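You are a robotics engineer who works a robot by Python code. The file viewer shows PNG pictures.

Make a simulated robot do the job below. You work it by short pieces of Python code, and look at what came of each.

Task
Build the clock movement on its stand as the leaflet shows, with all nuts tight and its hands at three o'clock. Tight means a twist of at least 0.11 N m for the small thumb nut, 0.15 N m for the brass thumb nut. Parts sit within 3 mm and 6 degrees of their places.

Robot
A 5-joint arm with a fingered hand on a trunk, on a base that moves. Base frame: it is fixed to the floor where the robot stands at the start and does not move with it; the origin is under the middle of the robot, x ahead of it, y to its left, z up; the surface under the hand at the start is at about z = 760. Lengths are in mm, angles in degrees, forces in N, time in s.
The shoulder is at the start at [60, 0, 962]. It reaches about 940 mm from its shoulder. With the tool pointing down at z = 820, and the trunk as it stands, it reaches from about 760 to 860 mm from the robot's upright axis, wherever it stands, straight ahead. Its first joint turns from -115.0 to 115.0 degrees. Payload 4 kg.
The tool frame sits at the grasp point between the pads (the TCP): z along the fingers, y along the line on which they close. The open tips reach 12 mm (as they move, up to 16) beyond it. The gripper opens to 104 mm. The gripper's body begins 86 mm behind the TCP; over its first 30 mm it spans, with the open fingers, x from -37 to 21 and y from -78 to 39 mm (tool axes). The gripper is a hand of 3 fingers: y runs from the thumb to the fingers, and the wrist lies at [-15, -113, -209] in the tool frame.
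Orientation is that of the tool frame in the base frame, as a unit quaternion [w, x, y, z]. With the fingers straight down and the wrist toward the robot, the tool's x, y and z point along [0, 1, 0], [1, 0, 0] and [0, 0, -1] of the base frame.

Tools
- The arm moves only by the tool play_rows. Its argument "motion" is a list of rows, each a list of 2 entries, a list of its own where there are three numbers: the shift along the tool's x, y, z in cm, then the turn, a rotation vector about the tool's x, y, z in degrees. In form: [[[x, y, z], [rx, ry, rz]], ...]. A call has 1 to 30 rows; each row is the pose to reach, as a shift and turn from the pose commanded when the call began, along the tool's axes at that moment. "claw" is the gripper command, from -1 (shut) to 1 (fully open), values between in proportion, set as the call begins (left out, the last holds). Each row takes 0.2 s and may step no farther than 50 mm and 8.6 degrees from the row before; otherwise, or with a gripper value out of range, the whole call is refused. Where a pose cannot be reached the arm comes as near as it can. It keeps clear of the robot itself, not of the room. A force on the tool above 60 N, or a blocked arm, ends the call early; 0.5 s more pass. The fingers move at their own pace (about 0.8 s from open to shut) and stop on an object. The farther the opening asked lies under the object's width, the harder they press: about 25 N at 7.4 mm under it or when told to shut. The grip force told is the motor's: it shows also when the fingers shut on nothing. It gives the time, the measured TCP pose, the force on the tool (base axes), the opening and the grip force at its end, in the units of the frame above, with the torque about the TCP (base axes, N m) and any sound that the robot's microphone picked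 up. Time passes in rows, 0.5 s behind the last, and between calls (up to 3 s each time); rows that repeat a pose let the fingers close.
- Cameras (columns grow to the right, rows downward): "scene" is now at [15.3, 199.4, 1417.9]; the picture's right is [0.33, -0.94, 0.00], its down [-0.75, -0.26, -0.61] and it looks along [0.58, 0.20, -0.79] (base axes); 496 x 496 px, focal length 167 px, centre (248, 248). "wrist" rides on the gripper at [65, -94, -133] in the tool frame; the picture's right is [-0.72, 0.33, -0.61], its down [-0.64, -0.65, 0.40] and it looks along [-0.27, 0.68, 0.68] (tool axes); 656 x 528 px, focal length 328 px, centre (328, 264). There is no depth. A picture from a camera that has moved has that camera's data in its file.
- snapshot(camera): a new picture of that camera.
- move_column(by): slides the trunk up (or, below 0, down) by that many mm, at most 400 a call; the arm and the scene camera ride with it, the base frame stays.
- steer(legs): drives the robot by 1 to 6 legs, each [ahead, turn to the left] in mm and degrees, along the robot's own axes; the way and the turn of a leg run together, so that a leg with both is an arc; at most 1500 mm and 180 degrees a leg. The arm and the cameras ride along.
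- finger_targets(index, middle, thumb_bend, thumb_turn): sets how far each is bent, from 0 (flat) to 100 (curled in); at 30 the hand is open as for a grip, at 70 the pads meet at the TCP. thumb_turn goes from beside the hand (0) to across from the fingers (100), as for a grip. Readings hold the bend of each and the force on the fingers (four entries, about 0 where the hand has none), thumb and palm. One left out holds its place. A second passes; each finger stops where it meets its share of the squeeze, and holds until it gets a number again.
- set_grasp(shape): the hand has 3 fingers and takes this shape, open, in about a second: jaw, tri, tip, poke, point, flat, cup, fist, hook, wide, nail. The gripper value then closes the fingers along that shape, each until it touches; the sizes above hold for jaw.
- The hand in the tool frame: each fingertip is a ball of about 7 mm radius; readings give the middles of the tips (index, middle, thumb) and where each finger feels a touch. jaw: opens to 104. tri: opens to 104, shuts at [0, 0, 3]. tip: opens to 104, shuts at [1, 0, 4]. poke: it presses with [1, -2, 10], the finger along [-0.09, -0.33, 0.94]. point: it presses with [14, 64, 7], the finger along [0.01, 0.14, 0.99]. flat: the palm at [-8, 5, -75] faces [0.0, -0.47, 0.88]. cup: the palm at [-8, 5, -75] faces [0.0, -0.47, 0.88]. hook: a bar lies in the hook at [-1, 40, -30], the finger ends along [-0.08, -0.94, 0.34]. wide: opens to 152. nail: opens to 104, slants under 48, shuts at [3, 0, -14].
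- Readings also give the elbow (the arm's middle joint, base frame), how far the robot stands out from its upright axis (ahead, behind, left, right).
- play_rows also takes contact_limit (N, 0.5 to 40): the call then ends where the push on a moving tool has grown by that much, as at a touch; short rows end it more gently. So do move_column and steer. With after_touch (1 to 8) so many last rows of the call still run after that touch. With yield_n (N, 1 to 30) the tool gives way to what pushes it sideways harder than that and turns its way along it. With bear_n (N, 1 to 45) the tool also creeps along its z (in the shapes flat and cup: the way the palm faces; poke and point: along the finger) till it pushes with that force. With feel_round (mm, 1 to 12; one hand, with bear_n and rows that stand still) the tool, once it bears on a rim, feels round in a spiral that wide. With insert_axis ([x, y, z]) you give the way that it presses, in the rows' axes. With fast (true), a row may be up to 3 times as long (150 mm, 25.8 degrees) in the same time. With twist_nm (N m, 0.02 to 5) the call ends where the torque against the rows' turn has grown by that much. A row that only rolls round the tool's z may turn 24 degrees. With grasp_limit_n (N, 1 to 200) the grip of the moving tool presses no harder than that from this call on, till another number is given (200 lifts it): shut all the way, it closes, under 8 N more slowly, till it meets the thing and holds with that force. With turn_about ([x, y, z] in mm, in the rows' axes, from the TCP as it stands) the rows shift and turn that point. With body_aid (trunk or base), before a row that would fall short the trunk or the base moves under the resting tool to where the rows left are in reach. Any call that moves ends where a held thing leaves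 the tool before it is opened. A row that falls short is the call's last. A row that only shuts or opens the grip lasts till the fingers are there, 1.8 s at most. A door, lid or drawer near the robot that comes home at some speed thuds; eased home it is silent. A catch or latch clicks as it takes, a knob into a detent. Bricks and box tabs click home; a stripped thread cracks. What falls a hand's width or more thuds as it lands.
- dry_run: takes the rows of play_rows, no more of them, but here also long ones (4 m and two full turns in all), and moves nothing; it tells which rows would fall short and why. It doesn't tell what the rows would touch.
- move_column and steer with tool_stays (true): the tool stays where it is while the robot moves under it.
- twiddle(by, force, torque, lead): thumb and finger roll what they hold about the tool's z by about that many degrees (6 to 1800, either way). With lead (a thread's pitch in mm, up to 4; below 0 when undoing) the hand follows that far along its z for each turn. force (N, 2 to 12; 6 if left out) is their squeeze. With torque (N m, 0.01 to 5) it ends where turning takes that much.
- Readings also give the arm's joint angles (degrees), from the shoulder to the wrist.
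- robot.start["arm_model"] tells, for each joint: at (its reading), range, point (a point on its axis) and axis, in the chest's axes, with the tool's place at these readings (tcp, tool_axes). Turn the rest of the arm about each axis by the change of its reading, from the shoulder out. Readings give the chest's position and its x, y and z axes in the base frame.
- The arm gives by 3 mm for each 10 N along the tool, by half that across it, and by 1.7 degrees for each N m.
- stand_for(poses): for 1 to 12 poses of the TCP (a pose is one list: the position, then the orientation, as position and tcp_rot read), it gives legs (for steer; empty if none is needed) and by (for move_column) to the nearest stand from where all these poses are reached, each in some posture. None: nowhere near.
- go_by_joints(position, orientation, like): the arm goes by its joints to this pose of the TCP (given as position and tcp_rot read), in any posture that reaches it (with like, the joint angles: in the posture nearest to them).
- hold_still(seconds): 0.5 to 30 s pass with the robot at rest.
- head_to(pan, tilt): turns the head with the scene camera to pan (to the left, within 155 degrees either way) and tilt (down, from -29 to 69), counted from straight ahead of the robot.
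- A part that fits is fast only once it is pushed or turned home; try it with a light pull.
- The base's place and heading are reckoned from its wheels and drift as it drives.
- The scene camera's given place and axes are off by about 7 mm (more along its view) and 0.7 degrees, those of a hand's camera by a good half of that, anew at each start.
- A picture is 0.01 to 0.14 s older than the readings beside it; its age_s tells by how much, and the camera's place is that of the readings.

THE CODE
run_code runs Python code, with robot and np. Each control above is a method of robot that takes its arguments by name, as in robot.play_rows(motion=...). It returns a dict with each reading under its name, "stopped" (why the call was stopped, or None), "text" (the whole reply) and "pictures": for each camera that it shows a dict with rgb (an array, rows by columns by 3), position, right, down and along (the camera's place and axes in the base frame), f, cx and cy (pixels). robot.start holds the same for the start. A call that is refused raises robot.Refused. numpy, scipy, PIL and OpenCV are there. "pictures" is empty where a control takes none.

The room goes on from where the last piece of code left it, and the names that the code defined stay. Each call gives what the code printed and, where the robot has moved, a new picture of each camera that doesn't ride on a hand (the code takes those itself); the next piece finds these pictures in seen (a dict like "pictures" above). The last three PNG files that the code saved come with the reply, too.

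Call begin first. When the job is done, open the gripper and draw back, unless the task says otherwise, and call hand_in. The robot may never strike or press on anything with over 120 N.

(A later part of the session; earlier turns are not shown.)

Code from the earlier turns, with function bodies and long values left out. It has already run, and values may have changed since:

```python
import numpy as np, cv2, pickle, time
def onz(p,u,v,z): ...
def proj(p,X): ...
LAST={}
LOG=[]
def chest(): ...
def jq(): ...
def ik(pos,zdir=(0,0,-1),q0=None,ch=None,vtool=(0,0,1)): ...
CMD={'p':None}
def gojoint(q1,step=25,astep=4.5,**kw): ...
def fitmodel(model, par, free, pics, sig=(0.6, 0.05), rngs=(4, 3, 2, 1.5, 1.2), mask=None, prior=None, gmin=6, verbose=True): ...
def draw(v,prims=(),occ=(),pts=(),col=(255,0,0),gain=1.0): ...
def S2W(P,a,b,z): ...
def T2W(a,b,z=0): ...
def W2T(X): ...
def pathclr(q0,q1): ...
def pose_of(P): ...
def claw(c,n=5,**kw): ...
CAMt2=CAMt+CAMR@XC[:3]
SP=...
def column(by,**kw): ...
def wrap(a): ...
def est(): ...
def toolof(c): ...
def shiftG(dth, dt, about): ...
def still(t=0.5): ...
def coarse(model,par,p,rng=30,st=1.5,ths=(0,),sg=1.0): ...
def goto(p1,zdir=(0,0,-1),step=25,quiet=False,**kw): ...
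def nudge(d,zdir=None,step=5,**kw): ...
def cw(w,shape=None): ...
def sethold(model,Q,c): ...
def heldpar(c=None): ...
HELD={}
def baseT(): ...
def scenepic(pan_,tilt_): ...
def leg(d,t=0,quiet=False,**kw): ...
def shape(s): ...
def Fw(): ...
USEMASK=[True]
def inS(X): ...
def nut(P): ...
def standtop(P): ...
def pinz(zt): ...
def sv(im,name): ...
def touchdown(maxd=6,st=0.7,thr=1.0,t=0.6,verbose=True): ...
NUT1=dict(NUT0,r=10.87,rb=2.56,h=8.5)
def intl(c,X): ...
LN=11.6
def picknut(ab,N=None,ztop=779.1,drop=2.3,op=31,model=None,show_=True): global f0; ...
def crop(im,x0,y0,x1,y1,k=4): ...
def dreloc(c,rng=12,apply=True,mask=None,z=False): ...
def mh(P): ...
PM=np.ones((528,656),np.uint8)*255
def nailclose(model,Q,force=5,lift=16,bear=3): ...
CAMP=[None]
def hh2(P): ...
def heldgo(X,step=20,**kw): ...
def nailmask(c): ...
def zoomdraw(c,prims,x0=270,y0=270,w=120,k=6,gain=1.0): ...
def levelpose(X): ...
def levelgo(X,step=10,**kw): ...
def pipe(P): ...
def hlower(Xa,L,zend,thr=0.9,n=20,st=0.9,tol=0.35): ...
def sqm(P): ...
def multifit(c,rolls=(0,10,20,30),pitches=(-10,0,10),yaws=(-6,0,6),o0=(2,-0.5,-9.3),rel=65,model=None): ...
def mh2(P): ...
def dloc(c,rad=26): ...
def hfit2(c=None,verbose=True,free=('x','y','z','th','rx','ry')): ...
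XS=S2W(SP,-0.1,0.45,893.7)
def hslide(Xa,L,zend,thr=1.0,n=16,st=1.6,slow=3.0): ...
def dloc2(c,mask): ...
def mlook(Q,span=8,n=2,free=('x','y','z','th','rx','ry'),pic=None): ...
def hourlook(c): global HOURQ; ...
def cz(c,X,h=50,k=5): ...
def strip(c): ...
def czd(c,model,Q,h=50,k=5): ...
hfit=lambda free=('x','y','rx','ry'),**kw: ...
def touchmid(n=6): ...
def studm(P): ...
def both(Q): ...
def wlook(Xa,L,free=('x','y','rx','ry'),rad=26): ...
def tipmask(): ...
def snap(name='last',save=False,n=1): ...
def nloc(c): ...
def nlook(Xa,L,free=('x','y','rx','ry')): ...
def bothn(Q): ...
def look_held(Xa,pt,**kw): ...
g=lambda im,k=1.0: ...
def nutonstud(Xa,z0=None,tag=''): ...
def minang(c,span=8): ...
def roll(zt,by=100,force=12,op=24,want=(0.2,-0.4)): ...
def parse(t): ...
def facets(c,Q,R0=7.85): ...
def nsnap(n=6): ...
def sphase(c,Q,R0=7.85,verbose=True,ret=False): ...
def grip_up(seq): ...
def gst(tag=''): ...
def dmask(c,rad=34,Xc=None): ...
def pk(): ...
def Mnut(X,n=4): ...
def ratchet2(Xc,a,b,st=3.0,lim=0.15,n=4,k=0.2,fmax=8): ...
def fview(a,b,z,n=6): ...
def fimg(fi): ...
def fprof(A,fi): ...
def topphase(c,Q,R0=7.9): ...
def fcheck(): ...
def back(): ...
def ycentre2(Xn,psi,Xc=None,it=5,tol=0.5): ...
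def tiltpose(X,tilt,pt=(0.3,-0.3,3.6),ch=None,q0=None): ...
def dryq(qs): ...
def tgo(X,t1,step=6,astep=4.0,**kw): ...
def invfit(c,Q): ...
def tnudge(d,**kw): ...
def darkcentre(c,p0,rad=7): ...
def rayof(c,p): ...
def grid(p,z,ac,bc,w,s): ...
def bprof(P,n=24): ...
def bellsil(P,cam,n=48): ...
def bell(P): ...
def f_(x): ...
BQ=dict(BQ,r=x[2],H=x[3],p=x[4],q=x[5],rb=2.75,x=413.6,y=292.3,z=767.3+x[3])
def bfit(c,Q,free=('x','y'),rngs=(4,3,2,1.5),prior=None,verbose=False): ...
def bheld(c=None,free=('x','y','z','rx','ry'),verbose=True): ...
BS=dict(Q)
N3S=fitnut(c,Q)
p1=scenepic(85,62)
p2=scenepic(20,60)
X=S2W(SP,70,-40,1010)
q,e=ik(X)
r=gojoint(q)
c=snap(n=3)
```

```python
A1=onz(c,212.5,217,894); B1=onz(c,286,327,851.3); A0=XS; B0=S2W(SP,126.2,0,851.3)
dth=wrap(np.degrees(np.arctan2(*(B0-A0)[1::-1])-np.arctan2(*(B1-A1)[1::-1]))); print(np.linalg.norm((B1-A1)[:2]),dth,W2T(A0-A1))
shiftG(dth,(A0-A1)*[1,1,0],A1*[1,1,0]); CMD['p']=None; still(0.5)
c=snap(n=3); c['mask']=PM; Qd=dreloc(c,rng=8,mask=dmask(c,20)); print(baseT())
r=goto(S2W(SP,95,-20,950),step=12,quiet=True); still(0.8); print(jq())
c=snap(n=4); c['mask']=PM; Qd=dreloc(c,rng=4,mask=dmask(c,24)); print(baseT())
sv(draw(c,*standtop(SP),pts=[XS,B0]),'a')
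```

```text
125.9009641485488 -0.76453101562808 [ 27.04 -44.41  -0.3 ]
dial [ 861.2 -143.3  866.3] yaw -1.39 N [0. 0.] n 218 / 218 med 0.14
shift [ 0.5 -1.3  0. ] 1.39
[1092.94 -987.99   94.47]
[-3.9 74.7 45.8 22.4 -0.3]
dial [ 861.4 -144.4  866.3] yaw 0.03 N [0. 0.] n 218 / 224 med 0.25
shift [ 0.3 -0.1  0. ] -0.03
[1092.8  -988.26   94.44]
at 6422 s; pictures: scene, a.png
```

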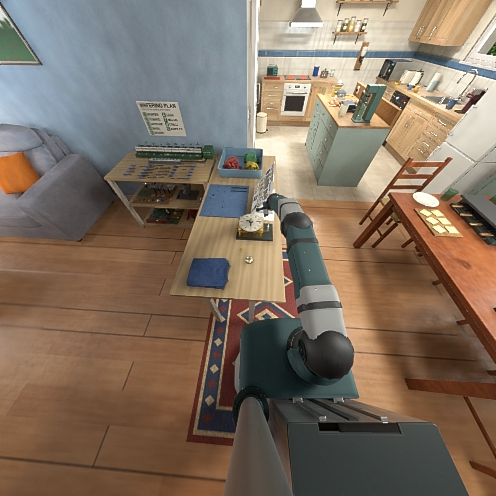

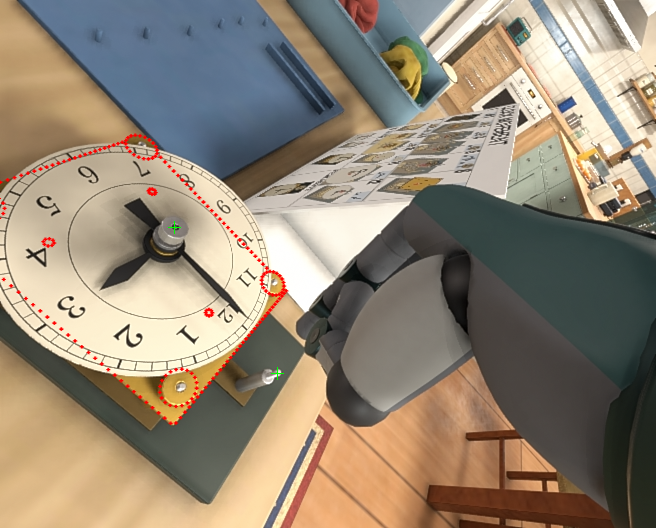

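```python
XP=S2W(SP,126.2,0,851.3)
c_,C_=chest()
for adv in (0,25):
  for dzc in (0,-60,-120,-180):
    ch=(c_+[0,0,dzc]+C_[:,0]*adv,C_)
    print(adv,dzc,[(z,int(ik(np.r_[XP[:2],z],ch=ch)[0][2]),round(ik(np.r_[XP[:2],z],ch=ch)[1])) for z in (820,850,900,940)],[(z,int(ik(np.r_[pose_of(BS)[0][:2],z],ch=ch)[0][2])) for z in (773,900)])
p2=scenepic(15,69); sv(np.hstack([cv2.resize(p2['rgb'],(700,700)),grid(p2,0,1000,-850,1000,0.7)]),'a'); scenepic(0,55); print(LAST['stands out'])
```

```text
0 0 [(820, 12, 14), (850, 12, 6), (900, 26, 0), (940, 34, 0)] [(773, 91), (900, 104)]
0 -60 [(820, 19, 0), (850, 29, 0), (900, 36, 0), (940, 39, 0)] [(773, 98), (900, 107)]
0 -120 [(820, 34, 0), (850, 37, 0), (900, 40, 0), (940, 40, 0)] [(773, 103), (900, 109)]
0 -180 [(820, 39, 0), (850, 40, 0), (900, 40, 0), (940, 37, 0)] [(773, 107), (900, 109)]
25 0 [(820, 29, 0), (850, 37, 0), (900, 46, 0), (940, 50, 0)] [(773, 97), (900, 109)]
25 -60 [(820, 43, 0), (850, 47, 0), (900, 51, 0), (940, 53, 0)] [(773, 103), (900, 112)]
25 -120 [(820, 50, 0), (850, 52, 0), (900, 53, 0), (940, 54, 0)] [(773, 109), (900, 114)]
25 -180 [(820, 53, 0), (850, 54, 0), (900, 53, 0), (940, 52, 0)] [(773, 112), (900, 114)]
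[876.0, 286.0, 326.0, 326.0]
at 6425 s; pictures: scene, a.png
```

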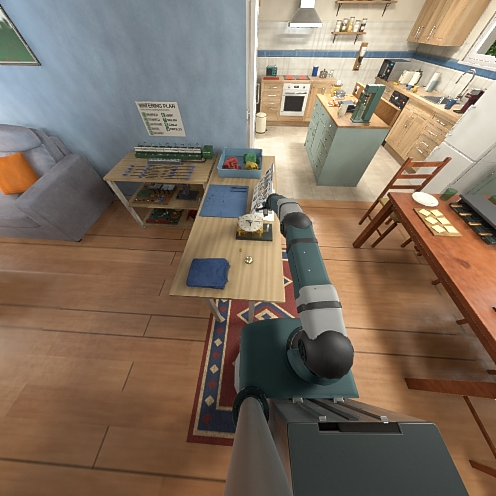

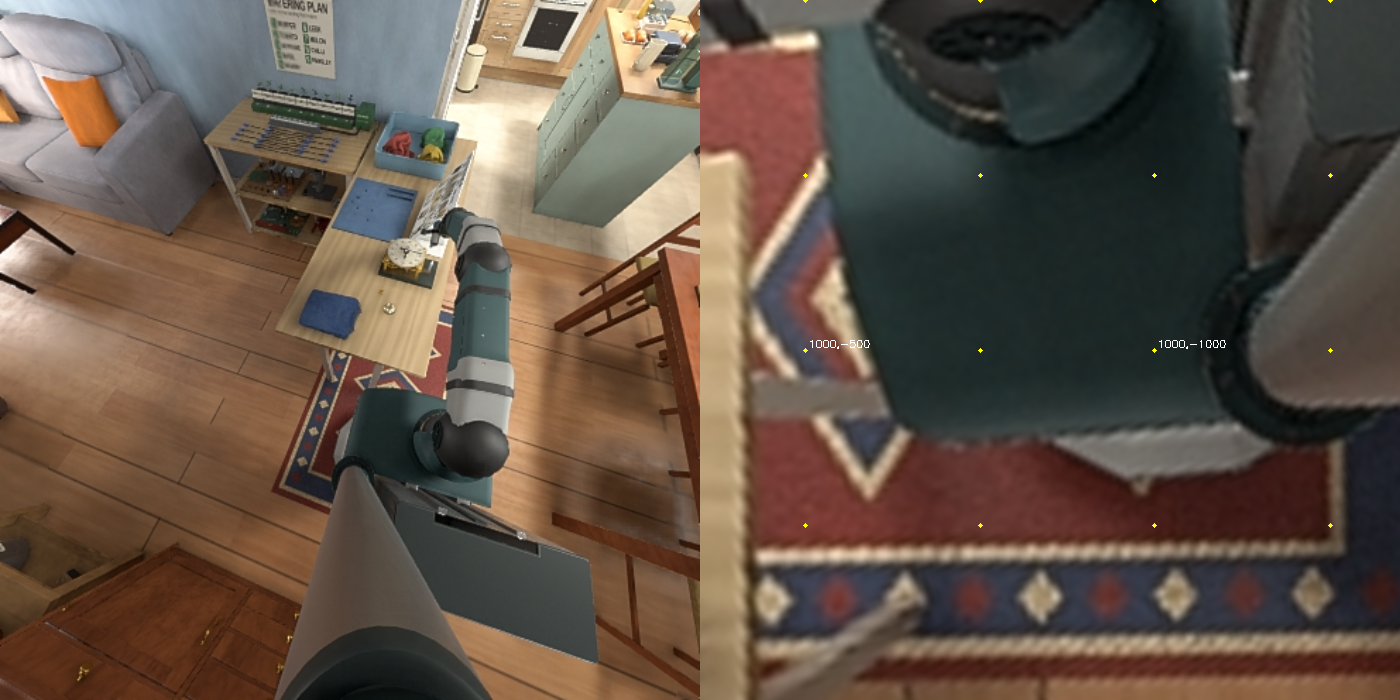

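```python
goto(S2W(SP,110,-90,1060),step=15,quiet=True)
r=leg(25); r=column(-100); print(W2T(est()[0]))
r=goto(S2W(SP,95,-20,950),step=12,quiet=True); still(0.8); print(jq())
c=snap(n=4); c['mask']=PM; Qd=dreloc(c,rng=8,mask=dmask(c,24)); print(baseT())
# post from several close views
def postm(P):
    o=np.array([P['x'],P['y'],0.]); I=np.eye(3); z=lambda h:o+[0,0,h]
    cam=CAMP[0]; d=(o-cam)*[1,1,0]; d/=np.linalg.norm(d); s=np.array([-d[1],d[0],0])
    pr=[('circ',z(P['zl']),P['rl'],24,I)]
    for sg in (1,-1):
        pr.append(('seg',z(P['zl']+4)+sg*s*P['rs'],z(P['zt']-3)+sg*s*P['rs'],6))
        pr.append(('seg',z(P['zl']-35)+sg*s*P['rl'],z(P['zl']-3)+sg*s*P['rl'],10))
    return pr,[(P['x'],P['y'],P['zl']+0.3,P['zt'],P['rs']-0.5)]
PQ=dict(x=XP[0],y=XP[1],zl=834.7,rl=5.78,rs=2.5,zt=851.3)
PV=[]
for abz in ((150,-20,900),(126,30,900),(170,-70,890)):
    goto(S2W(SP,abz[0],abz[1],abz[2]),step=10,quiet=True,contact_limit=3); still(0.8)
    c=snap(n=4); c['mask']=PM; dloc2(c,dmask(c,24)); c['mask']=PM; print(dloc.d.round(1),dloc.n); PV.append(c)
ims=[]
for cc in PV:
    CAMP[0]=cc['position']; ims.append(czd(cc,lambda P:postm(P),dict(PQ,z=843),40,6))
sv(np.hstack(ims),'a'); sv(PV[0]['rgb'],'b')
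```

```text
leg 25 0 -> [1087.7 -961.2   94.5] moved 27.6 0.1 dt 1.1 None
chest [1503.7, -245.5, 1156.3] None
[ 972.12 -207.15  964.49]
[-4.  58.4 61.1 23.7  0.2]
dial [ 862.9 -145.4  866.3] yaw -0.09 N [0. 0.] n 226 / 231 med 0.15
shift [-1.1  0.9  0. ] 0.09
[1087.94 -960.05   94.73]
[-0.  -0.2 -0.8] 113
[ 0.2 -0.2 -0.2] 97
[ 0.5  0.3 -0.9] 99
at 6446 s; pictures: scene, a.png, b.png
```

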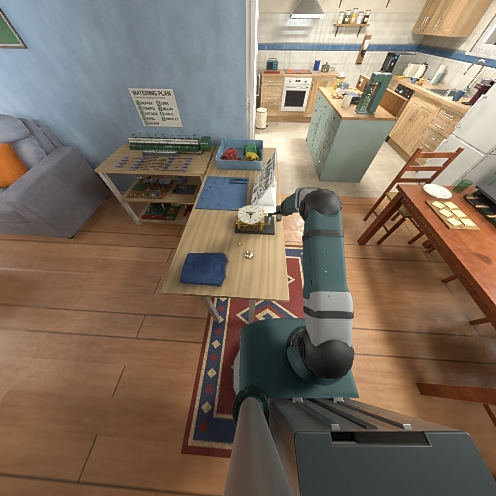

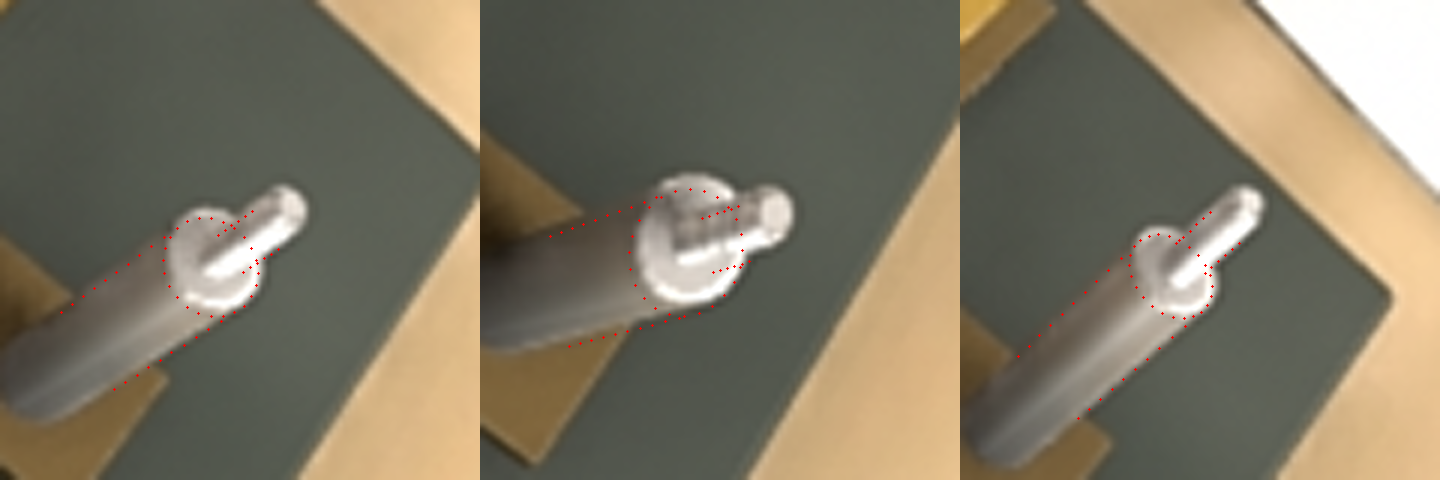

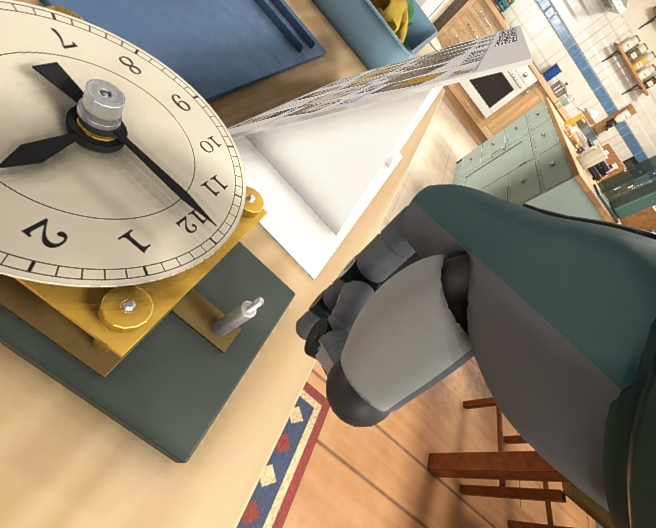

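```python
def tri3(obs):
    A_=np.zeros((3,3)); b_=np.zeros(3)
    for cc,p in obs:
        d=rayof(cc,p); M_=np.eye(3)-np.outer(d,d); A_+=M_; b_+=M_@cc['position']
    X=np.linalg.solve(A_,b_); return X,[(proj(cc,X)-p).round(1) for cc,p in obs]
org=[np.array([int(p[0])-40,int(p[1])-40]) for p in (proj(cc,np.array([PQ['x'],PQ['y'],843])) for cc in PV)]
tips=[(288,208),(294,214),(287,200)]; shs=[(214,259),(212,240),(215,273)]
Xt,rs_=tri3([(cc,o_+np.array(p)/6) for cc,o_,p in zip(PV,org,tips)]); print(inS(Xt).round(2),rs_)
Xs_,rs_=tri3([(cc,o_+np.array(p)/6) for cc,o_,p in zip(PV,org,shs)]); print(inS(Xs_).round(2),rs_)
fits=[]
for cc in PV:
    CAMP[0]=cc['position']
    Q,_=fitmodel(postm,dict(PQ,x=Xs_[0],y=Xs_[1],zl=Xs_[2]),['x','y','rl','rs'],[cc],sig=None,rngs=(2,1.5,1.2),gmin=3,verbose=False); fits.append(Q); print(inS(np.array([Q['x'],Q['y'],Q['zl']])).round(2),round(Q['rl'],2),round(Q['rs'],2),round(fitmodel.med,2))
```

```text
[125.8    1.02 852.45] [array([ 0.3, -0.3]), array([-0.5,  0.1]), array([0.1, 0.2])]
[126.16   1.43 833.96] [array([0.2, 0.2]), array([ 0.1, -0.1]), array([-0.2, -0.1])]
[126.15   1.61 833.96] 5.92 2.66 0.11
[126.29   1.62 833.96] 5.96 2.52 0.18
[126.2    1.91 833.96] 5.86 2.63 0.18
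at 6446 s; pictures: none, as the robot has not moved
```

```python
XP=S2W(SP,126.1,1.4,852.0)
goto(S2W(SP,150,-40,930),step=10,quiet=True)
shape('tip'); claw(cw(62),5,grasp_limit_n=5); USEMASK[0]=True
r=goto(np.r_[XP[:2],900],step=10,quiet=True); r=goto(np.r_[XP[:2],846],step=4,quiet=True,contact_limit=1.8); print(r['stopped'],jq()); still(0.8)
def ploc(n=3):
    c=snap(n=n); m0=c['mask']; m=dmask(c,26)
    if HELD.get('on'):
        Qh=heldpar(c); p=proj(c,pose_of(Qh)[0]-[0,0,12 if 'H' in Qh else 4]); cv2.circle(m,(int(p[0]),int(p[1])),66 if 'H' in Qh else 32,0,-1)
    dloc2(c,m); c['mask']=m0; return c
PQ=dict(PQ,x=XP[0],y=XP[1],zl=834.1,zt=852,rl=5.9,rs=2.6)
def pfitc(c,free=('x','y')):
    CAMP[0]=c['position']; Q,_=fitmodel(postm,PQ,list(free),[c],sig=None,rngs=(2.5,2,1.5,1.2),gmin=3,verbose=False)
    print('post',inS(np.array([Q['x'],Q['y'],Q['zl']])).round(2),'med %.2f'%fitmodel.med,len(fitmodel.data[0][1]),'dloc',dloc.d.round(1),dloc.n); return Q
c1=ploc(4); Q1=pfitc(c1)
r=goto(np.r_[XP[:2],826],step=3,quiet=True,contact_limit=1.8); print(r['stopped'],jq()); still(0.8)
c2=ploc(4); Q2=pfitc(c2)
r=goto(np.r_[XP[:2],860],step=5,quiet=True); still(0.8); c3=ploc(4); Q3=pfitc(c3)
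r=goto(np.r_[XP[:2],925],step=8,quiet=True)
CAMP[0]=c1['position']
sv(np.hstack([draw(c1,postm(Q1)[0],pts=[XP]),c2['rgb']]),'a')
```

```text
None [-1.5 74.2 48.3 20.5 -0.2]
post [126.17   1.49 834.1 ] med 0.18 50 dloc [ 0.  -0.5 -0.3] 92
None [-1.5 76.5 47.1 19.4 -0.3]
post [126.18   1.6  834.1 ] med 0.12 34 dloc [ 0.5  0.  -0.7] 82
post [126.16   1.38 834.1 ] med 0.16 49 dloc [ 0.5 -0.2 -0.6] 105
at 6463 s; pictures: scene, a.png
```

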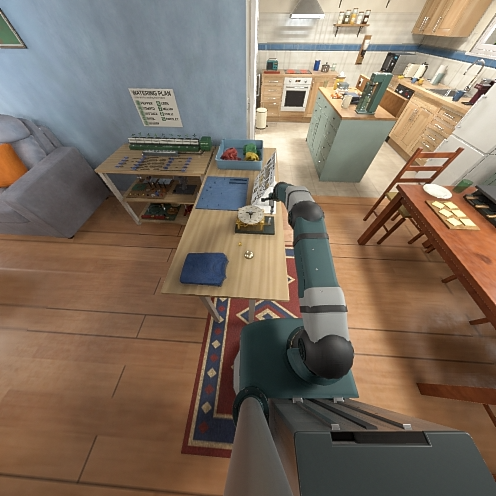

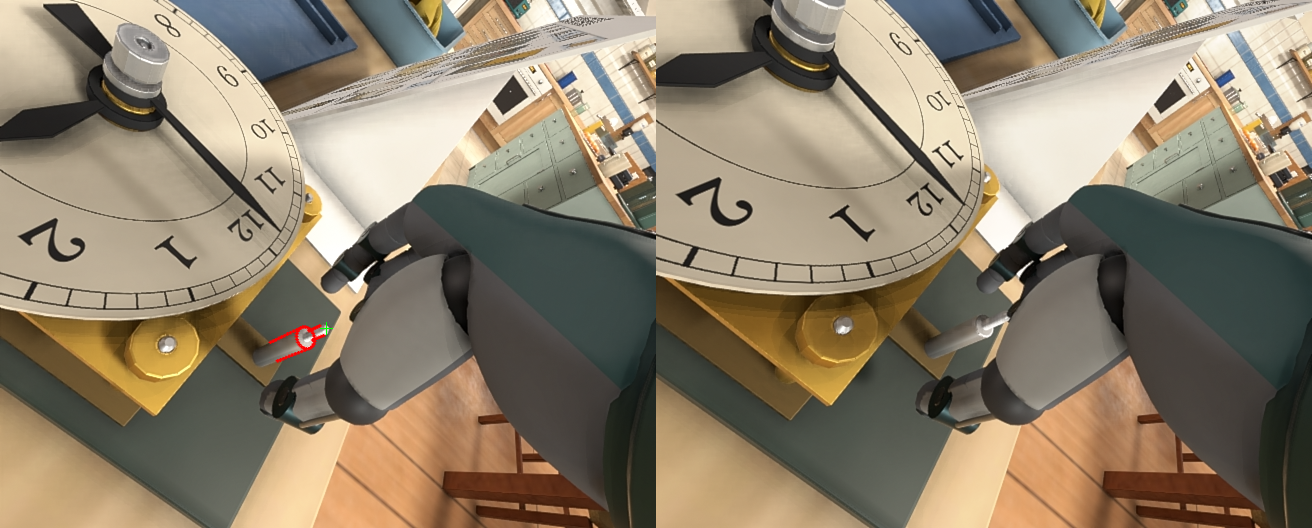

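```python
XP=S2W(SP,126.17,1.5,852.0); PQ.update(x=XP[0],y=XP[1])
claw(cw(66),4,grasp_limit_n=5)
Xb=pose_of(BS)[0]
r=goto(T2W(960,-330,930),step=20,quiet=True); r=goto(np.r_[Xb[:2],860],step=20,quiet=True); r=goto(np.r_[Xb[:2],812],step=10,quiet=True,contact_limit=3); print(r['stopped'],jq())
Q=BS
for i in range(4):
    still(0.7); c=snap(n=2)
    if i==0: CAMP[0]=c['position']; Q=coarse(bell,Q,c,5,st=1.0,ths=(0,))
    Q=bfit(c,Q); o=intl(c,pose_of(Q)[0]); print(o.round(2),'med %.2f'%fitmodel.med,len(fitmodel.data[0][1]))
    if i<3: nudge(toolof(c)[1]@np.r_[0.8*(o[:2]-[0.3,-0.6]),0]+[0,0,-10],step=3,contact_limit=2)
print(W2T(pose_of(Q)[0])); sv(czd(c,bell,Q,90,4),'a')
```

```text
None [-16.7  50.9 109.8 -17.8  -0.2]
[-0.54 -2.06 25.22] med 0.21 91
[ 0.47 -0.3  14.74] med 0.24 89
[ 1.08 -0.7   4.39] med 0.32 81
[ 0.21  0.18 -4.35] med 0.26 74
[ 870.7  -393.68  784.45]
at 6477 s; pictures: scene, a.png
```

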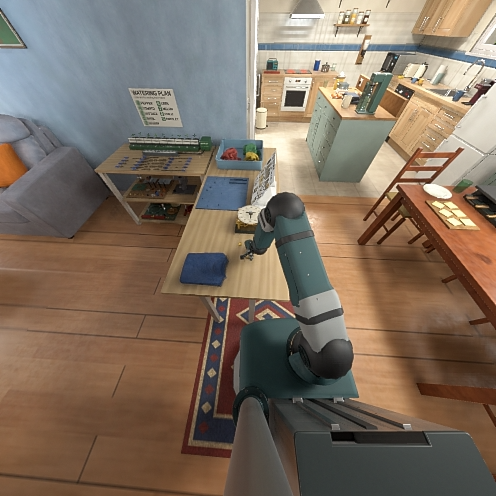

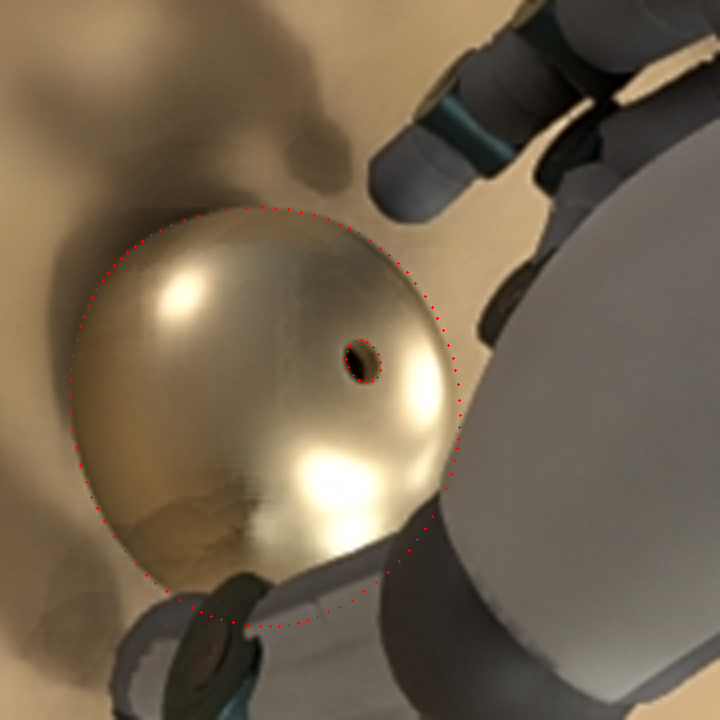

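```python
f0=Fw().copy()
nudge(toolof(c)[1]@np.r_[0.7*(o[:2]-[0.3,-0.6]),0]+[0,0,-3],step=2,contact_limit=1.8); still(0.6)
ok=touchdown(8,0.8,0.9,verbose=False); print(ok,est()[0][2],(Fw()-f0).round(1),LAST.get('touch'))
c=snap(n=2); Q=bfit(c,Q); o=intl(c,pose_of(Q)[0]); print(o.round(2),'med %.2f'%fitmodel.med)
nudge(toolof(c)[1]@np.r_[0.6*(o[:2]-[0.3,-0.6]),0]+[0,0,0.3],step=2); still(0.5)
claw(-1,10,grasp_limit_n=6); still(0.5); gst('closed')
c=snap(n=4); Q=bfit(c,Q); sethold(bell,Q,c); print(HELD['o'].round(2)); HELD['on']=True; cB0=c; O0=HELD['o'].copy()
nudge([0,0,4],step=1.5); nudge([0,0,6],step=2); still(1.0); gst('up')
c,Q=bheld(snap(n=4))
sv(np.hstack([crop(cB0['rgb'],230,260,370,400,4),crop(c['rgb'],230,260,370,400,4)]),'a')
```

```text
True 773.0868149922112 [-0.4  0.3  3. ] [[2.7, 38.8, 12.5], None, [3.5, -41.3, 12.1]]
[  0.75  -1.69 -12.03] med 0.22
closed w 45.1 g 6.2 F [-0.3  0.7  1.4] ff 6.4 0.0 5.1 tips [[0.2, 29.8, 3.9], [-9.8, -3.1, -57.4], [-0.5, -32.9, 3.2]] touch [[-0.6, 26.1, 6.7], None, [-0.1, -25.3, 4.8]] 
[  0.18  -1.16 -11.23]
up w 44.6 g 5.8 F [-0.1  0.1 -0.9] ff 5.1 0.1 5.1 tips [[0.2, 29.8, 3.9], [-9.8, -3.1, -57.4], [-0.5, -32.9, 3.2]] touch [[0.8, 23.7, 6.6], None, [-0.6, -26.0, 5.4]] 
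  held [  0.21  -1.23 -10.54] N [ 0.4 -0.6] med 0.14 60 w 44.6 [-0.1  0.1 -0.9]
at 6493 s; pictures: scene, a.png
```

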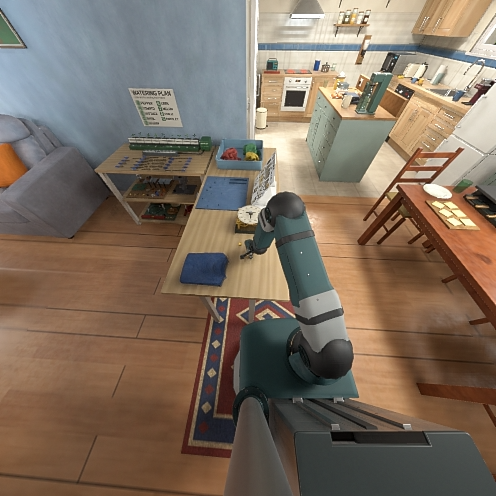

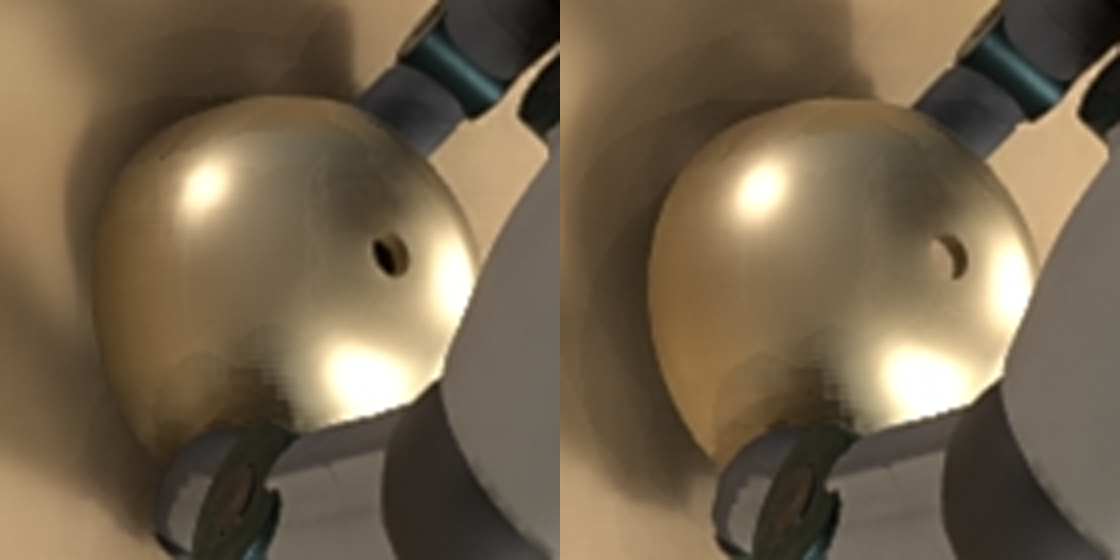

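```python
r=goto(T2W(900,-370,810),step=6,quiet=True); r=goto(T2W(985,-300,882),step=10,quiet=True); print(r['stopped']); still(0.5); c,Q=bheld()
r=heldgo(XP+[0,0,41],step=10); print(r['stopped']); still(0.8); f0=Fw().copy()
LB=2.7
def blook(Xa=None,L=LB,n=3,free=('x','y','z','rx','ry')):
    c=ploc(n); c,Q=bheld(c,free=free,verbose=False); o,R=pose_of(Q); e=o-R[:,2]*L-XP
    print(' off',W2T(e).round(2),'tilt',np.degrees(W2T(R[:,2])[:2]).round(1),'held',HELD['o'].round(1),'F',(Fw()-f0).round(1),'med %.2f'%fitmodel.med,len(fitmodel.data[0][1]),dloc.n,dloc.d.round(1))
    return c,Q,e
c,Q,e=blook()
nudge(np.r_[-e[:2],-(e[2]-12)],step=3,contact_limit=1.5); still(0.8)
c,Q,e=blook()
def bdraw(c,Q): 
    CAMP[0]=c['position']; return np.hstack([cz(c,pose_of(Q)[0]-[0,0,12],85,3),czd(c,lambda P:(bell(P)[0]+postm(PQ)[0],[]),dict(Q),85,3)])
sv(bdraw(c,Q),'a')
```

```text
None
  held [ -0.04  -1.   -10.14] N [-0.1 -0.6] med 0.12 58 w 44.7 [ 0.1 -0.  -0.9]
None
 off [-1.8   2.4  33.84] tilt [-1.  -0.9] held [ 0.4 -0.9 -9.9] F [0. 0. 0.] med 0.16 59 116 [ 0.4 -0.2 -1.3]
 off [ 0.53 -1.83 13.47] tilt [-1. -1.] held [  0.4  -1.  -10. ] F [ 0.2  0.1 -0.2] med 0.15 59 105 [-0.3 -0.2 -0.5]
at 6506 s; pictures: scene, a.png
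```

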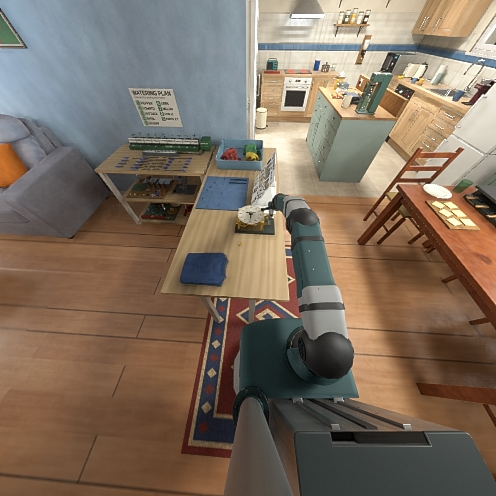

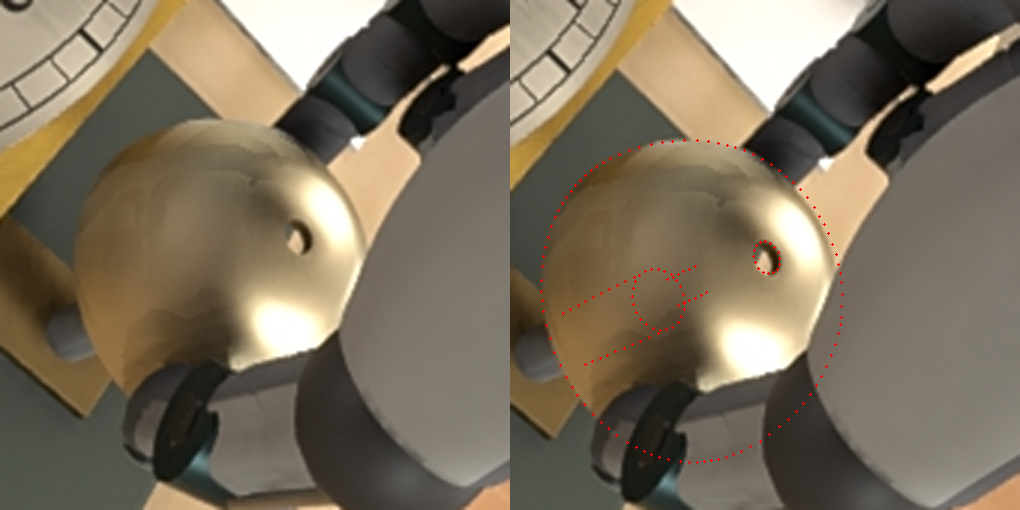

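```python
hlook=blook
nudge(np.r_[-0.6*e[:2],-(e[2]-5)],step=2,contact_limit=1.5); still(0.8); f0=Fw().copy()
c,Q,e=hlower(XP,LB,-3.5,thr=0.6,n=20,st=0.8,tol=0.5)
sv(bdraw(c,Q),'a')
```

```text
off [-0.1  -0.11  4.95] tilt [-0.6 -0.8] held [  0.3  -1.  -10. ] F [0. 0. 0.] med 0.11 59 101 [ 0.  -0.8 -0.8]
 off [-0.21  0.09  4.54] tilt [-0.7 -1. ] held [  0.3  -1.1 -10. ] F [ 0.2  0.2 -0.3] med 0.11 59 102 [ 0.5 -0.4 -0.7]
 off [ 0.79 -0.76  3.13] tilt [-0.6 -0.8] held [  0.3  -1.  -10. ] F [ 0.1  0.3 -0.4] med 0.12 58 98 [ 0.5 -0.1 -0.4]
 off [-0.34  0.39  2.5 ] tilt [-0.5 -0.7] held [ 0.3 -1.  -9.9] F [-0.1  0.4 -0.6] med 0.13 59 96 [ 0.4  0.4 -0.8]
 off [-0.45  0.51  1.16] tilt [-0.3 -0.3] held [  0.3  -1.  -10. ] F [-0.2  0.2 -0.4] med 0.14 59 96 [ 0.2 -0.2 -0.9]
 off [0.46 0.41 1.85] tilt [-0.6 -0.8] held [  0.4  -1.  -10. ] F [-0.1  0.5 -0.2] med 0.14 59 94 [-0.2 -0.2 -0.5]
 off [ 0.46 -0.27  1.43] tilt [-0.7 -0.9] held [  0.4  -1.1 -10.1] F [-0.3  0.2 -0.5] med 0.14 58 95 [-0.  -0.3 -0.9]
 off [ 0.43 -0.26  1.37] tilt [-0.7 -0.8] held [  0.4  -1.1 -10. ] F [ 0.  -0.2 -0.5] med 0.16 58 95 [-0.  -0.3 -0.9]
 off [-0.67 -0.24  1.93] tilt [-0.5 -0.8] held [  0.4  -1.1 -10. ] F [-0.1 -0.2 -0.2] med 0.15 59 97 [ 0.2  0.3 -0.9]
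 off [ 1.23 -0.    1.67] tilt [-0.5 -0.9] held [  0.4  -1.1 -10. ] F [-0.2  0.4 -0.5] med 0.11 59 94 [-0.1 -0.4 -1.1]
 off [0.11 0.07 2.35] tilt [-0.6 -0.8] held [  0.4  -1.  -10. ] F [ 0.1  0.3 -0.6] med 0.13 59 97 [ 0.1 -0.6 -0.8]
 off [ 0.51 -0.21  1.72] tilt [-0.9 -0.6] held [ -0.1  -1.5 -10.2] F [-0.   0.  -0.4] med 0.13 60 96 [-0.1 -0.5 -1.1]
 off [ 0.32 -0.57  1.38] tilt [-1.  -1.7] held [ 0.2 -1.9 -9.9] F [-0.1  0.  -0.4] med 0.11 61 96 [-0.2 -0.5 -1.1]
STOPPED stopped in row 1: the held thing left the tool; the commanded pose is now the measured one
 off [-1.29  0.19  4.54] tilt [-3.4 -8.1] held [ 0.8 -2.8 -8.9] F [-0.1  0.5  1.5] med 0.40 33 98 [ 0.8 -0.3 -0.9]
at 6523 s; pictures: scene, a.png
```

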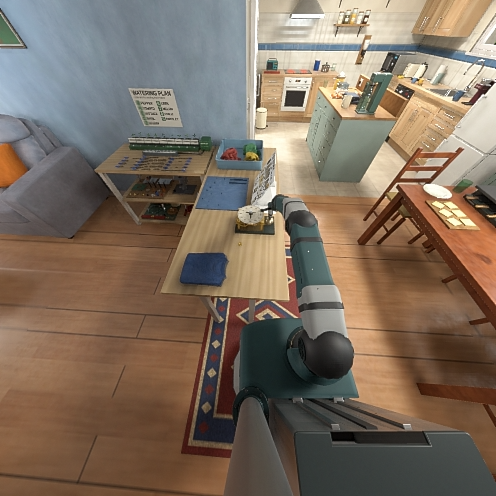

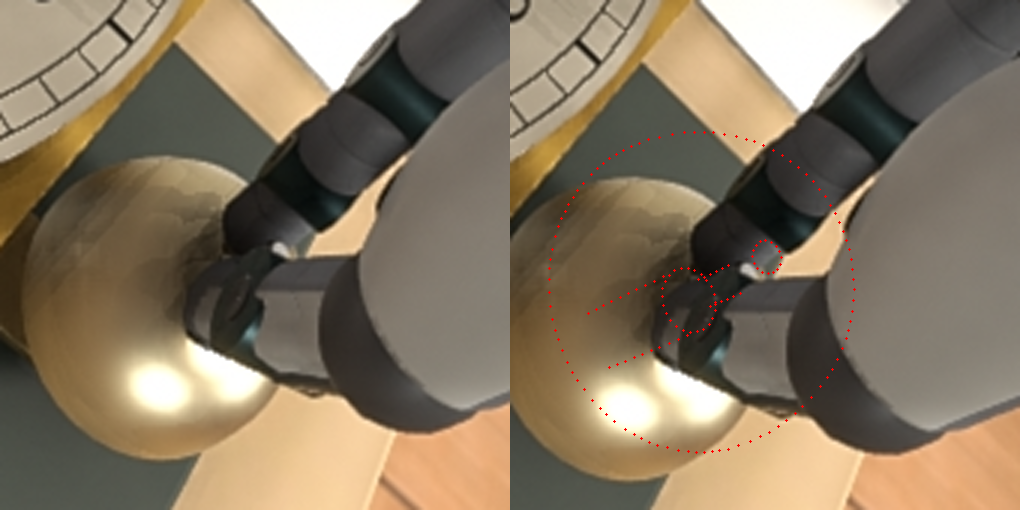

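```python
print(LOG[-1][-300:]); gst()
claw(cw(40),6); HELD['on']=False; CMD['p']=None
r=nudge([0,0,35],step=4,contact_limit=2.5); print(r['stopped']); still(1.0)
c=snap(n=4); m0=c['mask']; m=dmask(c,26); dloc2(c,m); c['mask']=m0
Q=dict(BQ,x=XP[0],y=XP[1],z=837.0,rx=0,ry=0)
def bell2(P):
    pr,oc=bell(P); return pr[1:],oc
CAMP[0]=c['position']; Q,_=fitmodel(bell2,Q,['z','rx','ry'],[c],sig=None,rngs=(5,3,2,1.5),gmin=2,verbose=False); print(inS(pose_of(Q)[0]).round(2),np.degrees(W2T(pose_of(Q)[1][:,2])[:2]).round(1),fitmodel.med)
sv(bdraw(c,Q),'a'); sv(c['rgb'],'b')
```

```text
116.6]
stands out: [871.0, 286.0, 326.0, 326.0]
chest position: [1503.5, -245.4, 1156.3]
chest axes: [[-0.447, 0.8945, -0.0001], [-0.8945, -0.447, -0.0001], [-0.0001, 0.0001, 1.0]]
head pan, tilt: [-0.1, 54.9]
stopped in row 1: the held thing left the tool; the commanded pose is now the measured one
 w 0.2 g 4.3 F [-0.2  0.3  1. ] ff 4.6 0.0 3.6 tips [[2.4, 4.1, 4.0], [-8.8, -4.3, -46.9], [0.3, -12.2, 3.1]] touch [[0.6, -1.4, 3.6], None, [-0.6, -9.7, 6.2]] 
None
[126.17   1.5  838.91] [ 1.  -0.7] 0.1341142586353106
at 6528 s; pictures: scene, a.png, b.png
```

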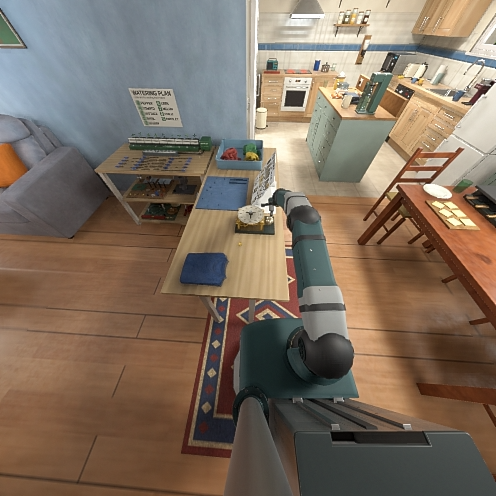

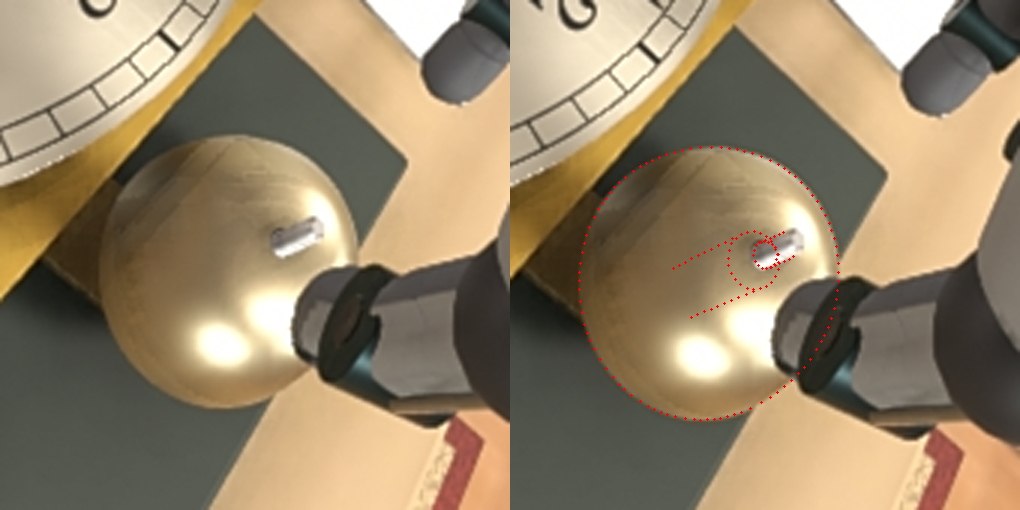

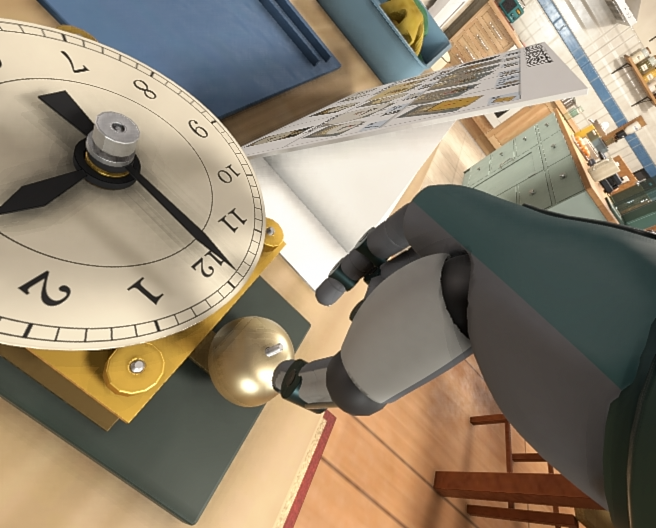

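```python
BELLQ=dict(Q)
goto(np.r_[est()[0][:2],915],step=8,quiet=True)
r=goto(T2W(960,-320,915),step=20,quiet=True); r=goto(T2W(810,-322,880),step=20,quiet=True); print(r['stopped'],jq())
ab=W2T(pose_of(N3S)[0])[:2]
Q,c=picknut(ab,N=dict(NUT1),ztop=771.8,drop=2.3,op=31)
HELD['on']=True
sv(np.hstack([cz(c,pose_of(Q)[0],40,7),czd(c,nut,Q,40,7)]),'a')
```

```text
None [-19.3  49.6  92.7   0.8   0. ]
  in tool [ 0.1  -2.06 38.63] n 56 med 0.22
  in tool [-0.22  0.86 13.42] n 54 med 0.20
  in tool [ 0.09 -0.2  13.17] n 51 med 0.18
touch True 772.4671214645994 [-0.53 -0.66  4.36] [[2.7, 24.0, 12.4], None, [4.1, -26.8, 12.1]]
  in tool [-1.24  0.86  2.55] [-0.4 -0.7  2.4]
  in tool [-0.49  0.33  2.51] [-0.9 -0.7  2.5]
  in tool [ 0.13 -0.5   2.78] [-1.2 -0.8  3. ]
['ft_force: [-0.3, -1.0, 3.9]', 'mean force: [-1.07, -0.55, 3.93]', 'moment: [0.02, 0.08, 0.02]', 'grip_width: 10.9', 'grip_force: 5.2', 'shape: tip', 'bend: [63.0, 99.0, 65.0, 100.0]', 'finger forces: [9.7, 0.1, 0.0, 0.1, 5.7, 0.1]', 'fingertips: [[0.4, 13.8, 5.1], [-8.6, -2.7, -57.0], [0.6, -15.9, 3.2]]', 'touch: [[1.4, 12.6, 7.8], -, [2.5, -10.5, 3.4]]']
touch mid [1.57 0.13 3.42] 13.8
n 47 med 0.29 x=866.22(0.10) y=34.03(0.08) rx=-1.73(0.82) ry=-0.20(1.34)
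[1.54 0.93 3.32] [-0.02  0.02 -1.  ]
at 6559 s; pictures: scene, a.png
```

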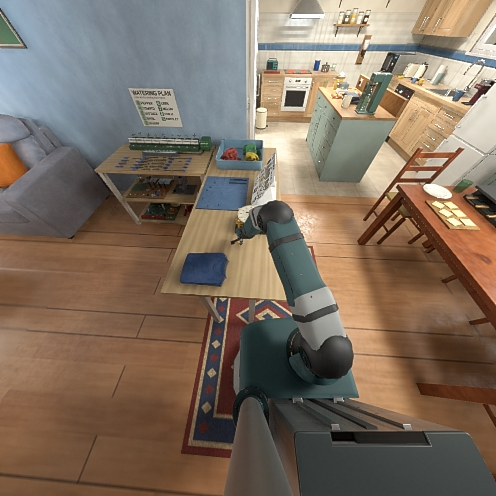

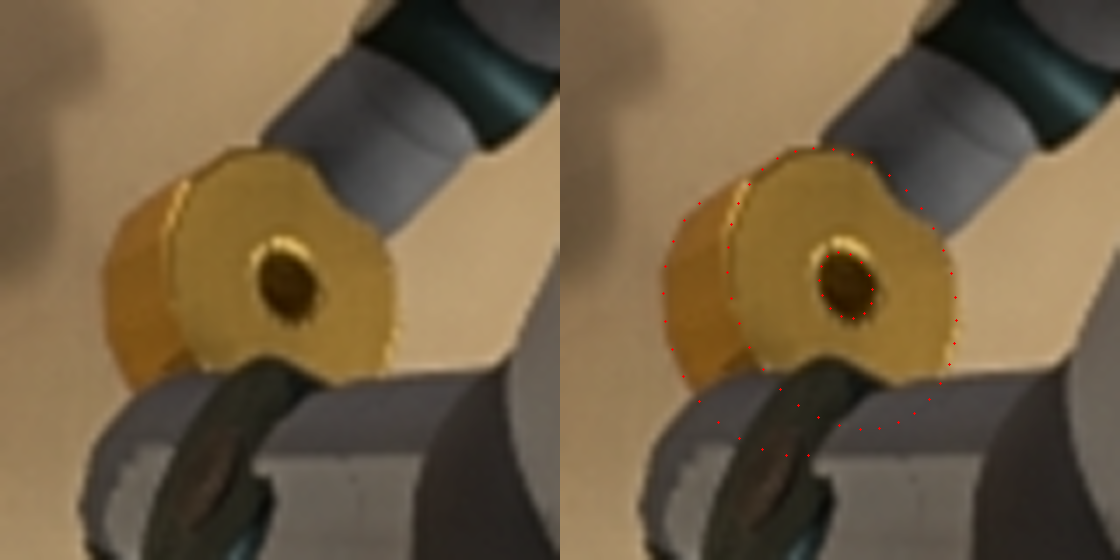

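```python
r=goto(T2W(830,-325,830),step=8,quiet=True); r=goto(T2W(985,-300,895),step=15,quiet=True); print(r['stopped'])
r=heldgo(XP+[0,0,36],step=12); print(r['stopped']); still(0.8); f0=Fw().copy()
nloc=lambda c:(lambda m0:(dloc2(c,cv2.circle(dmask(c,26),tuple(int(x) for x in proj(c,pose_of(heldpar(c))[0])),32,0,-1)),c.update(mask=m0),c)[2])(c['mask'])
c,Q,e=nlook(XP,LN)
tm=touchmid(14); print(tm.round(1),tm.mean(0).round(2),LAST['grip_width'])
o_=HELD['o'].copy(); d_=o_-CAMt2; zt_=CAMt2[2]+d_[2]*(tm.mean(0)[1]-CAMt2[1])/d_[1]; print('z by touch',zt_)
nudge(np.r_[-e[:2],-(e[2]-8)],step=4,contact_limit=2); still(0.8)
c,Q,e=nlook(XP,LN)
sv(np.hstack([cz(c,pose_of(Q)[0],50,6),czd(c,lambda P:(nut(P)[0]+[('circ',XP,1.6,12,np.eye(3))],[]),Q,50,6)]),'a')
```

```text
None
None
 off [-0.56 -0.56 22.85] tilt [2.6 2.9] held [1.9 0.8 3.3] F [0. 0. 0.] med 0.17 116 [ 0.2 -0.1 -0.8]
[[ 1.1  9.9  4. ]
 [ 1.9 -9.8  3. ]] [1.53 0.04 3.52] 13.7
z by touch 2.251642500904609
 off [-0.98 -0.04  7.04] tilt [3.5 2.8] held [1.8 0.7 3.3] F [ 0.3 -0.2 -0.1] med 0.33 114 [ 0.4 -0.1 -0.8]
at 6577 s; pictures: scene, a.png
```

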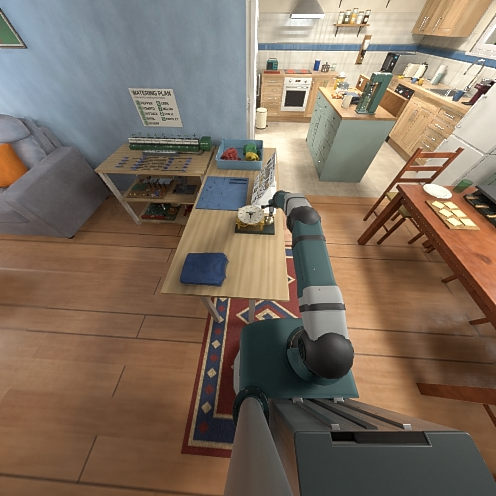

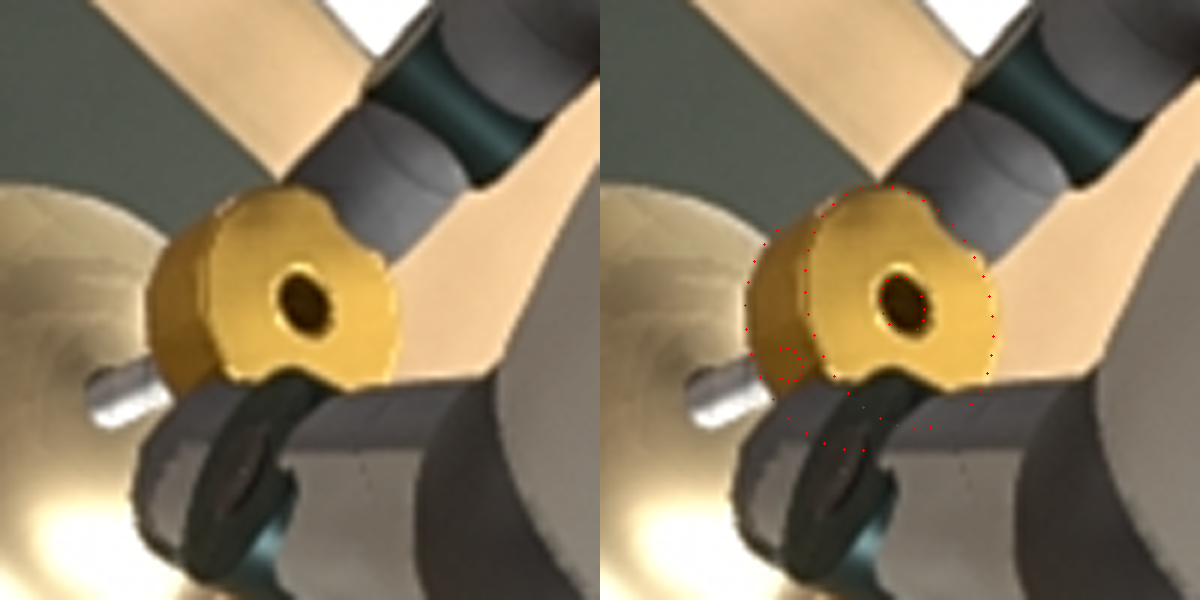

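```python
pinz(2.7); hlook=nlook
for i in range(3):
    c,Q,e=nlook(XP,LN)
    nudge(np.r_[-0.6*e[:2],-0.5*(e[2]-3)],step=2); still(0.6)
f0=Fw().copy()
c,Q,e=hlower(XP,LN,-3.0,thr=0.9,n=18,st=0.8,tol=0.6)
def ndraw(c,Q): return np.hstack([cz(c,pose_of(Q)[0],50,6),czd(c,lambda P:(nut(P)[0]+[('circ',XP,1.6,12,np.eye(3))],[]),Q,50,6)])
sv(ndraw(c,Q),'a')
```

```text
off [-1.25 -0.54  7.67] tilt [4.1 2.9] held [2.  0.3 2.7] F [ 0.3 -0.2 -0.1] med 0.40 114 [ 0.4 -0.1 -0.8]
 off [ 0.26 -0.82  5.53] tilt [3.9 2.6] held [1.8 0.3 2.7] F [-0.3  0.  -0.1] med 0.33 109 [ 0.2 -0.  -0.3]
 off [-0.05  0.27  5.1 ] tilt [3.9 2.7] held [1.9 0.3 2.7] F [ 0.1 -0.1  0. ] med 0.42 108 [-0.1 -0.7 -1.1]
 off [-0.61  0.85  4.02] tilt [0.5 1.2] held [2.1 0.4 2.7] F [0. 0. 0.] med 0.19 110 [ 0.3  0.3 -0.7]
 off [ 0.52 -0.    3.67] tilt [-0.3  1. ] held [2.1 0.4 2.7] F [ 0.4  0.3 -0.4] med 0.16 109 [ 0.8 -0.1 -0.8]
 off [0.47 0.1  3.07] tilt [-0.6  1.3] held [2.1 0.5 2.7] F [ 0.3  0.3 -0.5] med 0.17 108 [ 0.6 -0.1 -0.6]
 off [0.4  0.18 1.89] tilt [-0.6  1.4] held [2.1 0.5 2.7] F [-0.1  0.4 -0.3] med 0.15 107 [ 0.2 -0.1 -0.8]
 off [0.28 0.26 0.6 ] tilt [-0.5  1.8] held [2.1 0.5 2.7] F [ 0.6 -0.  -0.2] med 0.17 108 [ 0.6 -0.2 -0.7]
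 off [ 0.26 -0.25  0.08] tilt [-0.5  1.6] held [2.1 0.5 2.7] F [ 0.1 -0.2 -0.2] med 0.16 107 [ 0.4 -0.3 -0.8]
 off [-0.38 -0.29 -1.65] tilt [2.5 3. ] held [3.  0.6 2.7] F [ 0.1 -0.2 -0. ] med 0.86 105 [ 0.5 -0.  -0.8]
 off [-2.15 -0.57 -2.44] tilt [9.7 8. ] held [3.2 1.5 2.7] F [ 0.1 -0.1 -0.4] med 0.52 103 [ 0.2 -0.3 -0.9]
 off [-2.41 -0.74 -2.34] tilt [11.7  8.9] held [3.  1.5 2.7] F [ 0.2 -0.3 -0.5] med 0.36 103 [ 0.2 -0.3 -0.9]
 off [-2.34 -0.46 -3.5 ] tilt [12.5  8.9] held [2.8 1.5 2.7] F [0.3 0.8 0.1] med 0.51 102 [ 0.  -1.  -0.3]
at 6590 s; pictures: scene, a.png
```

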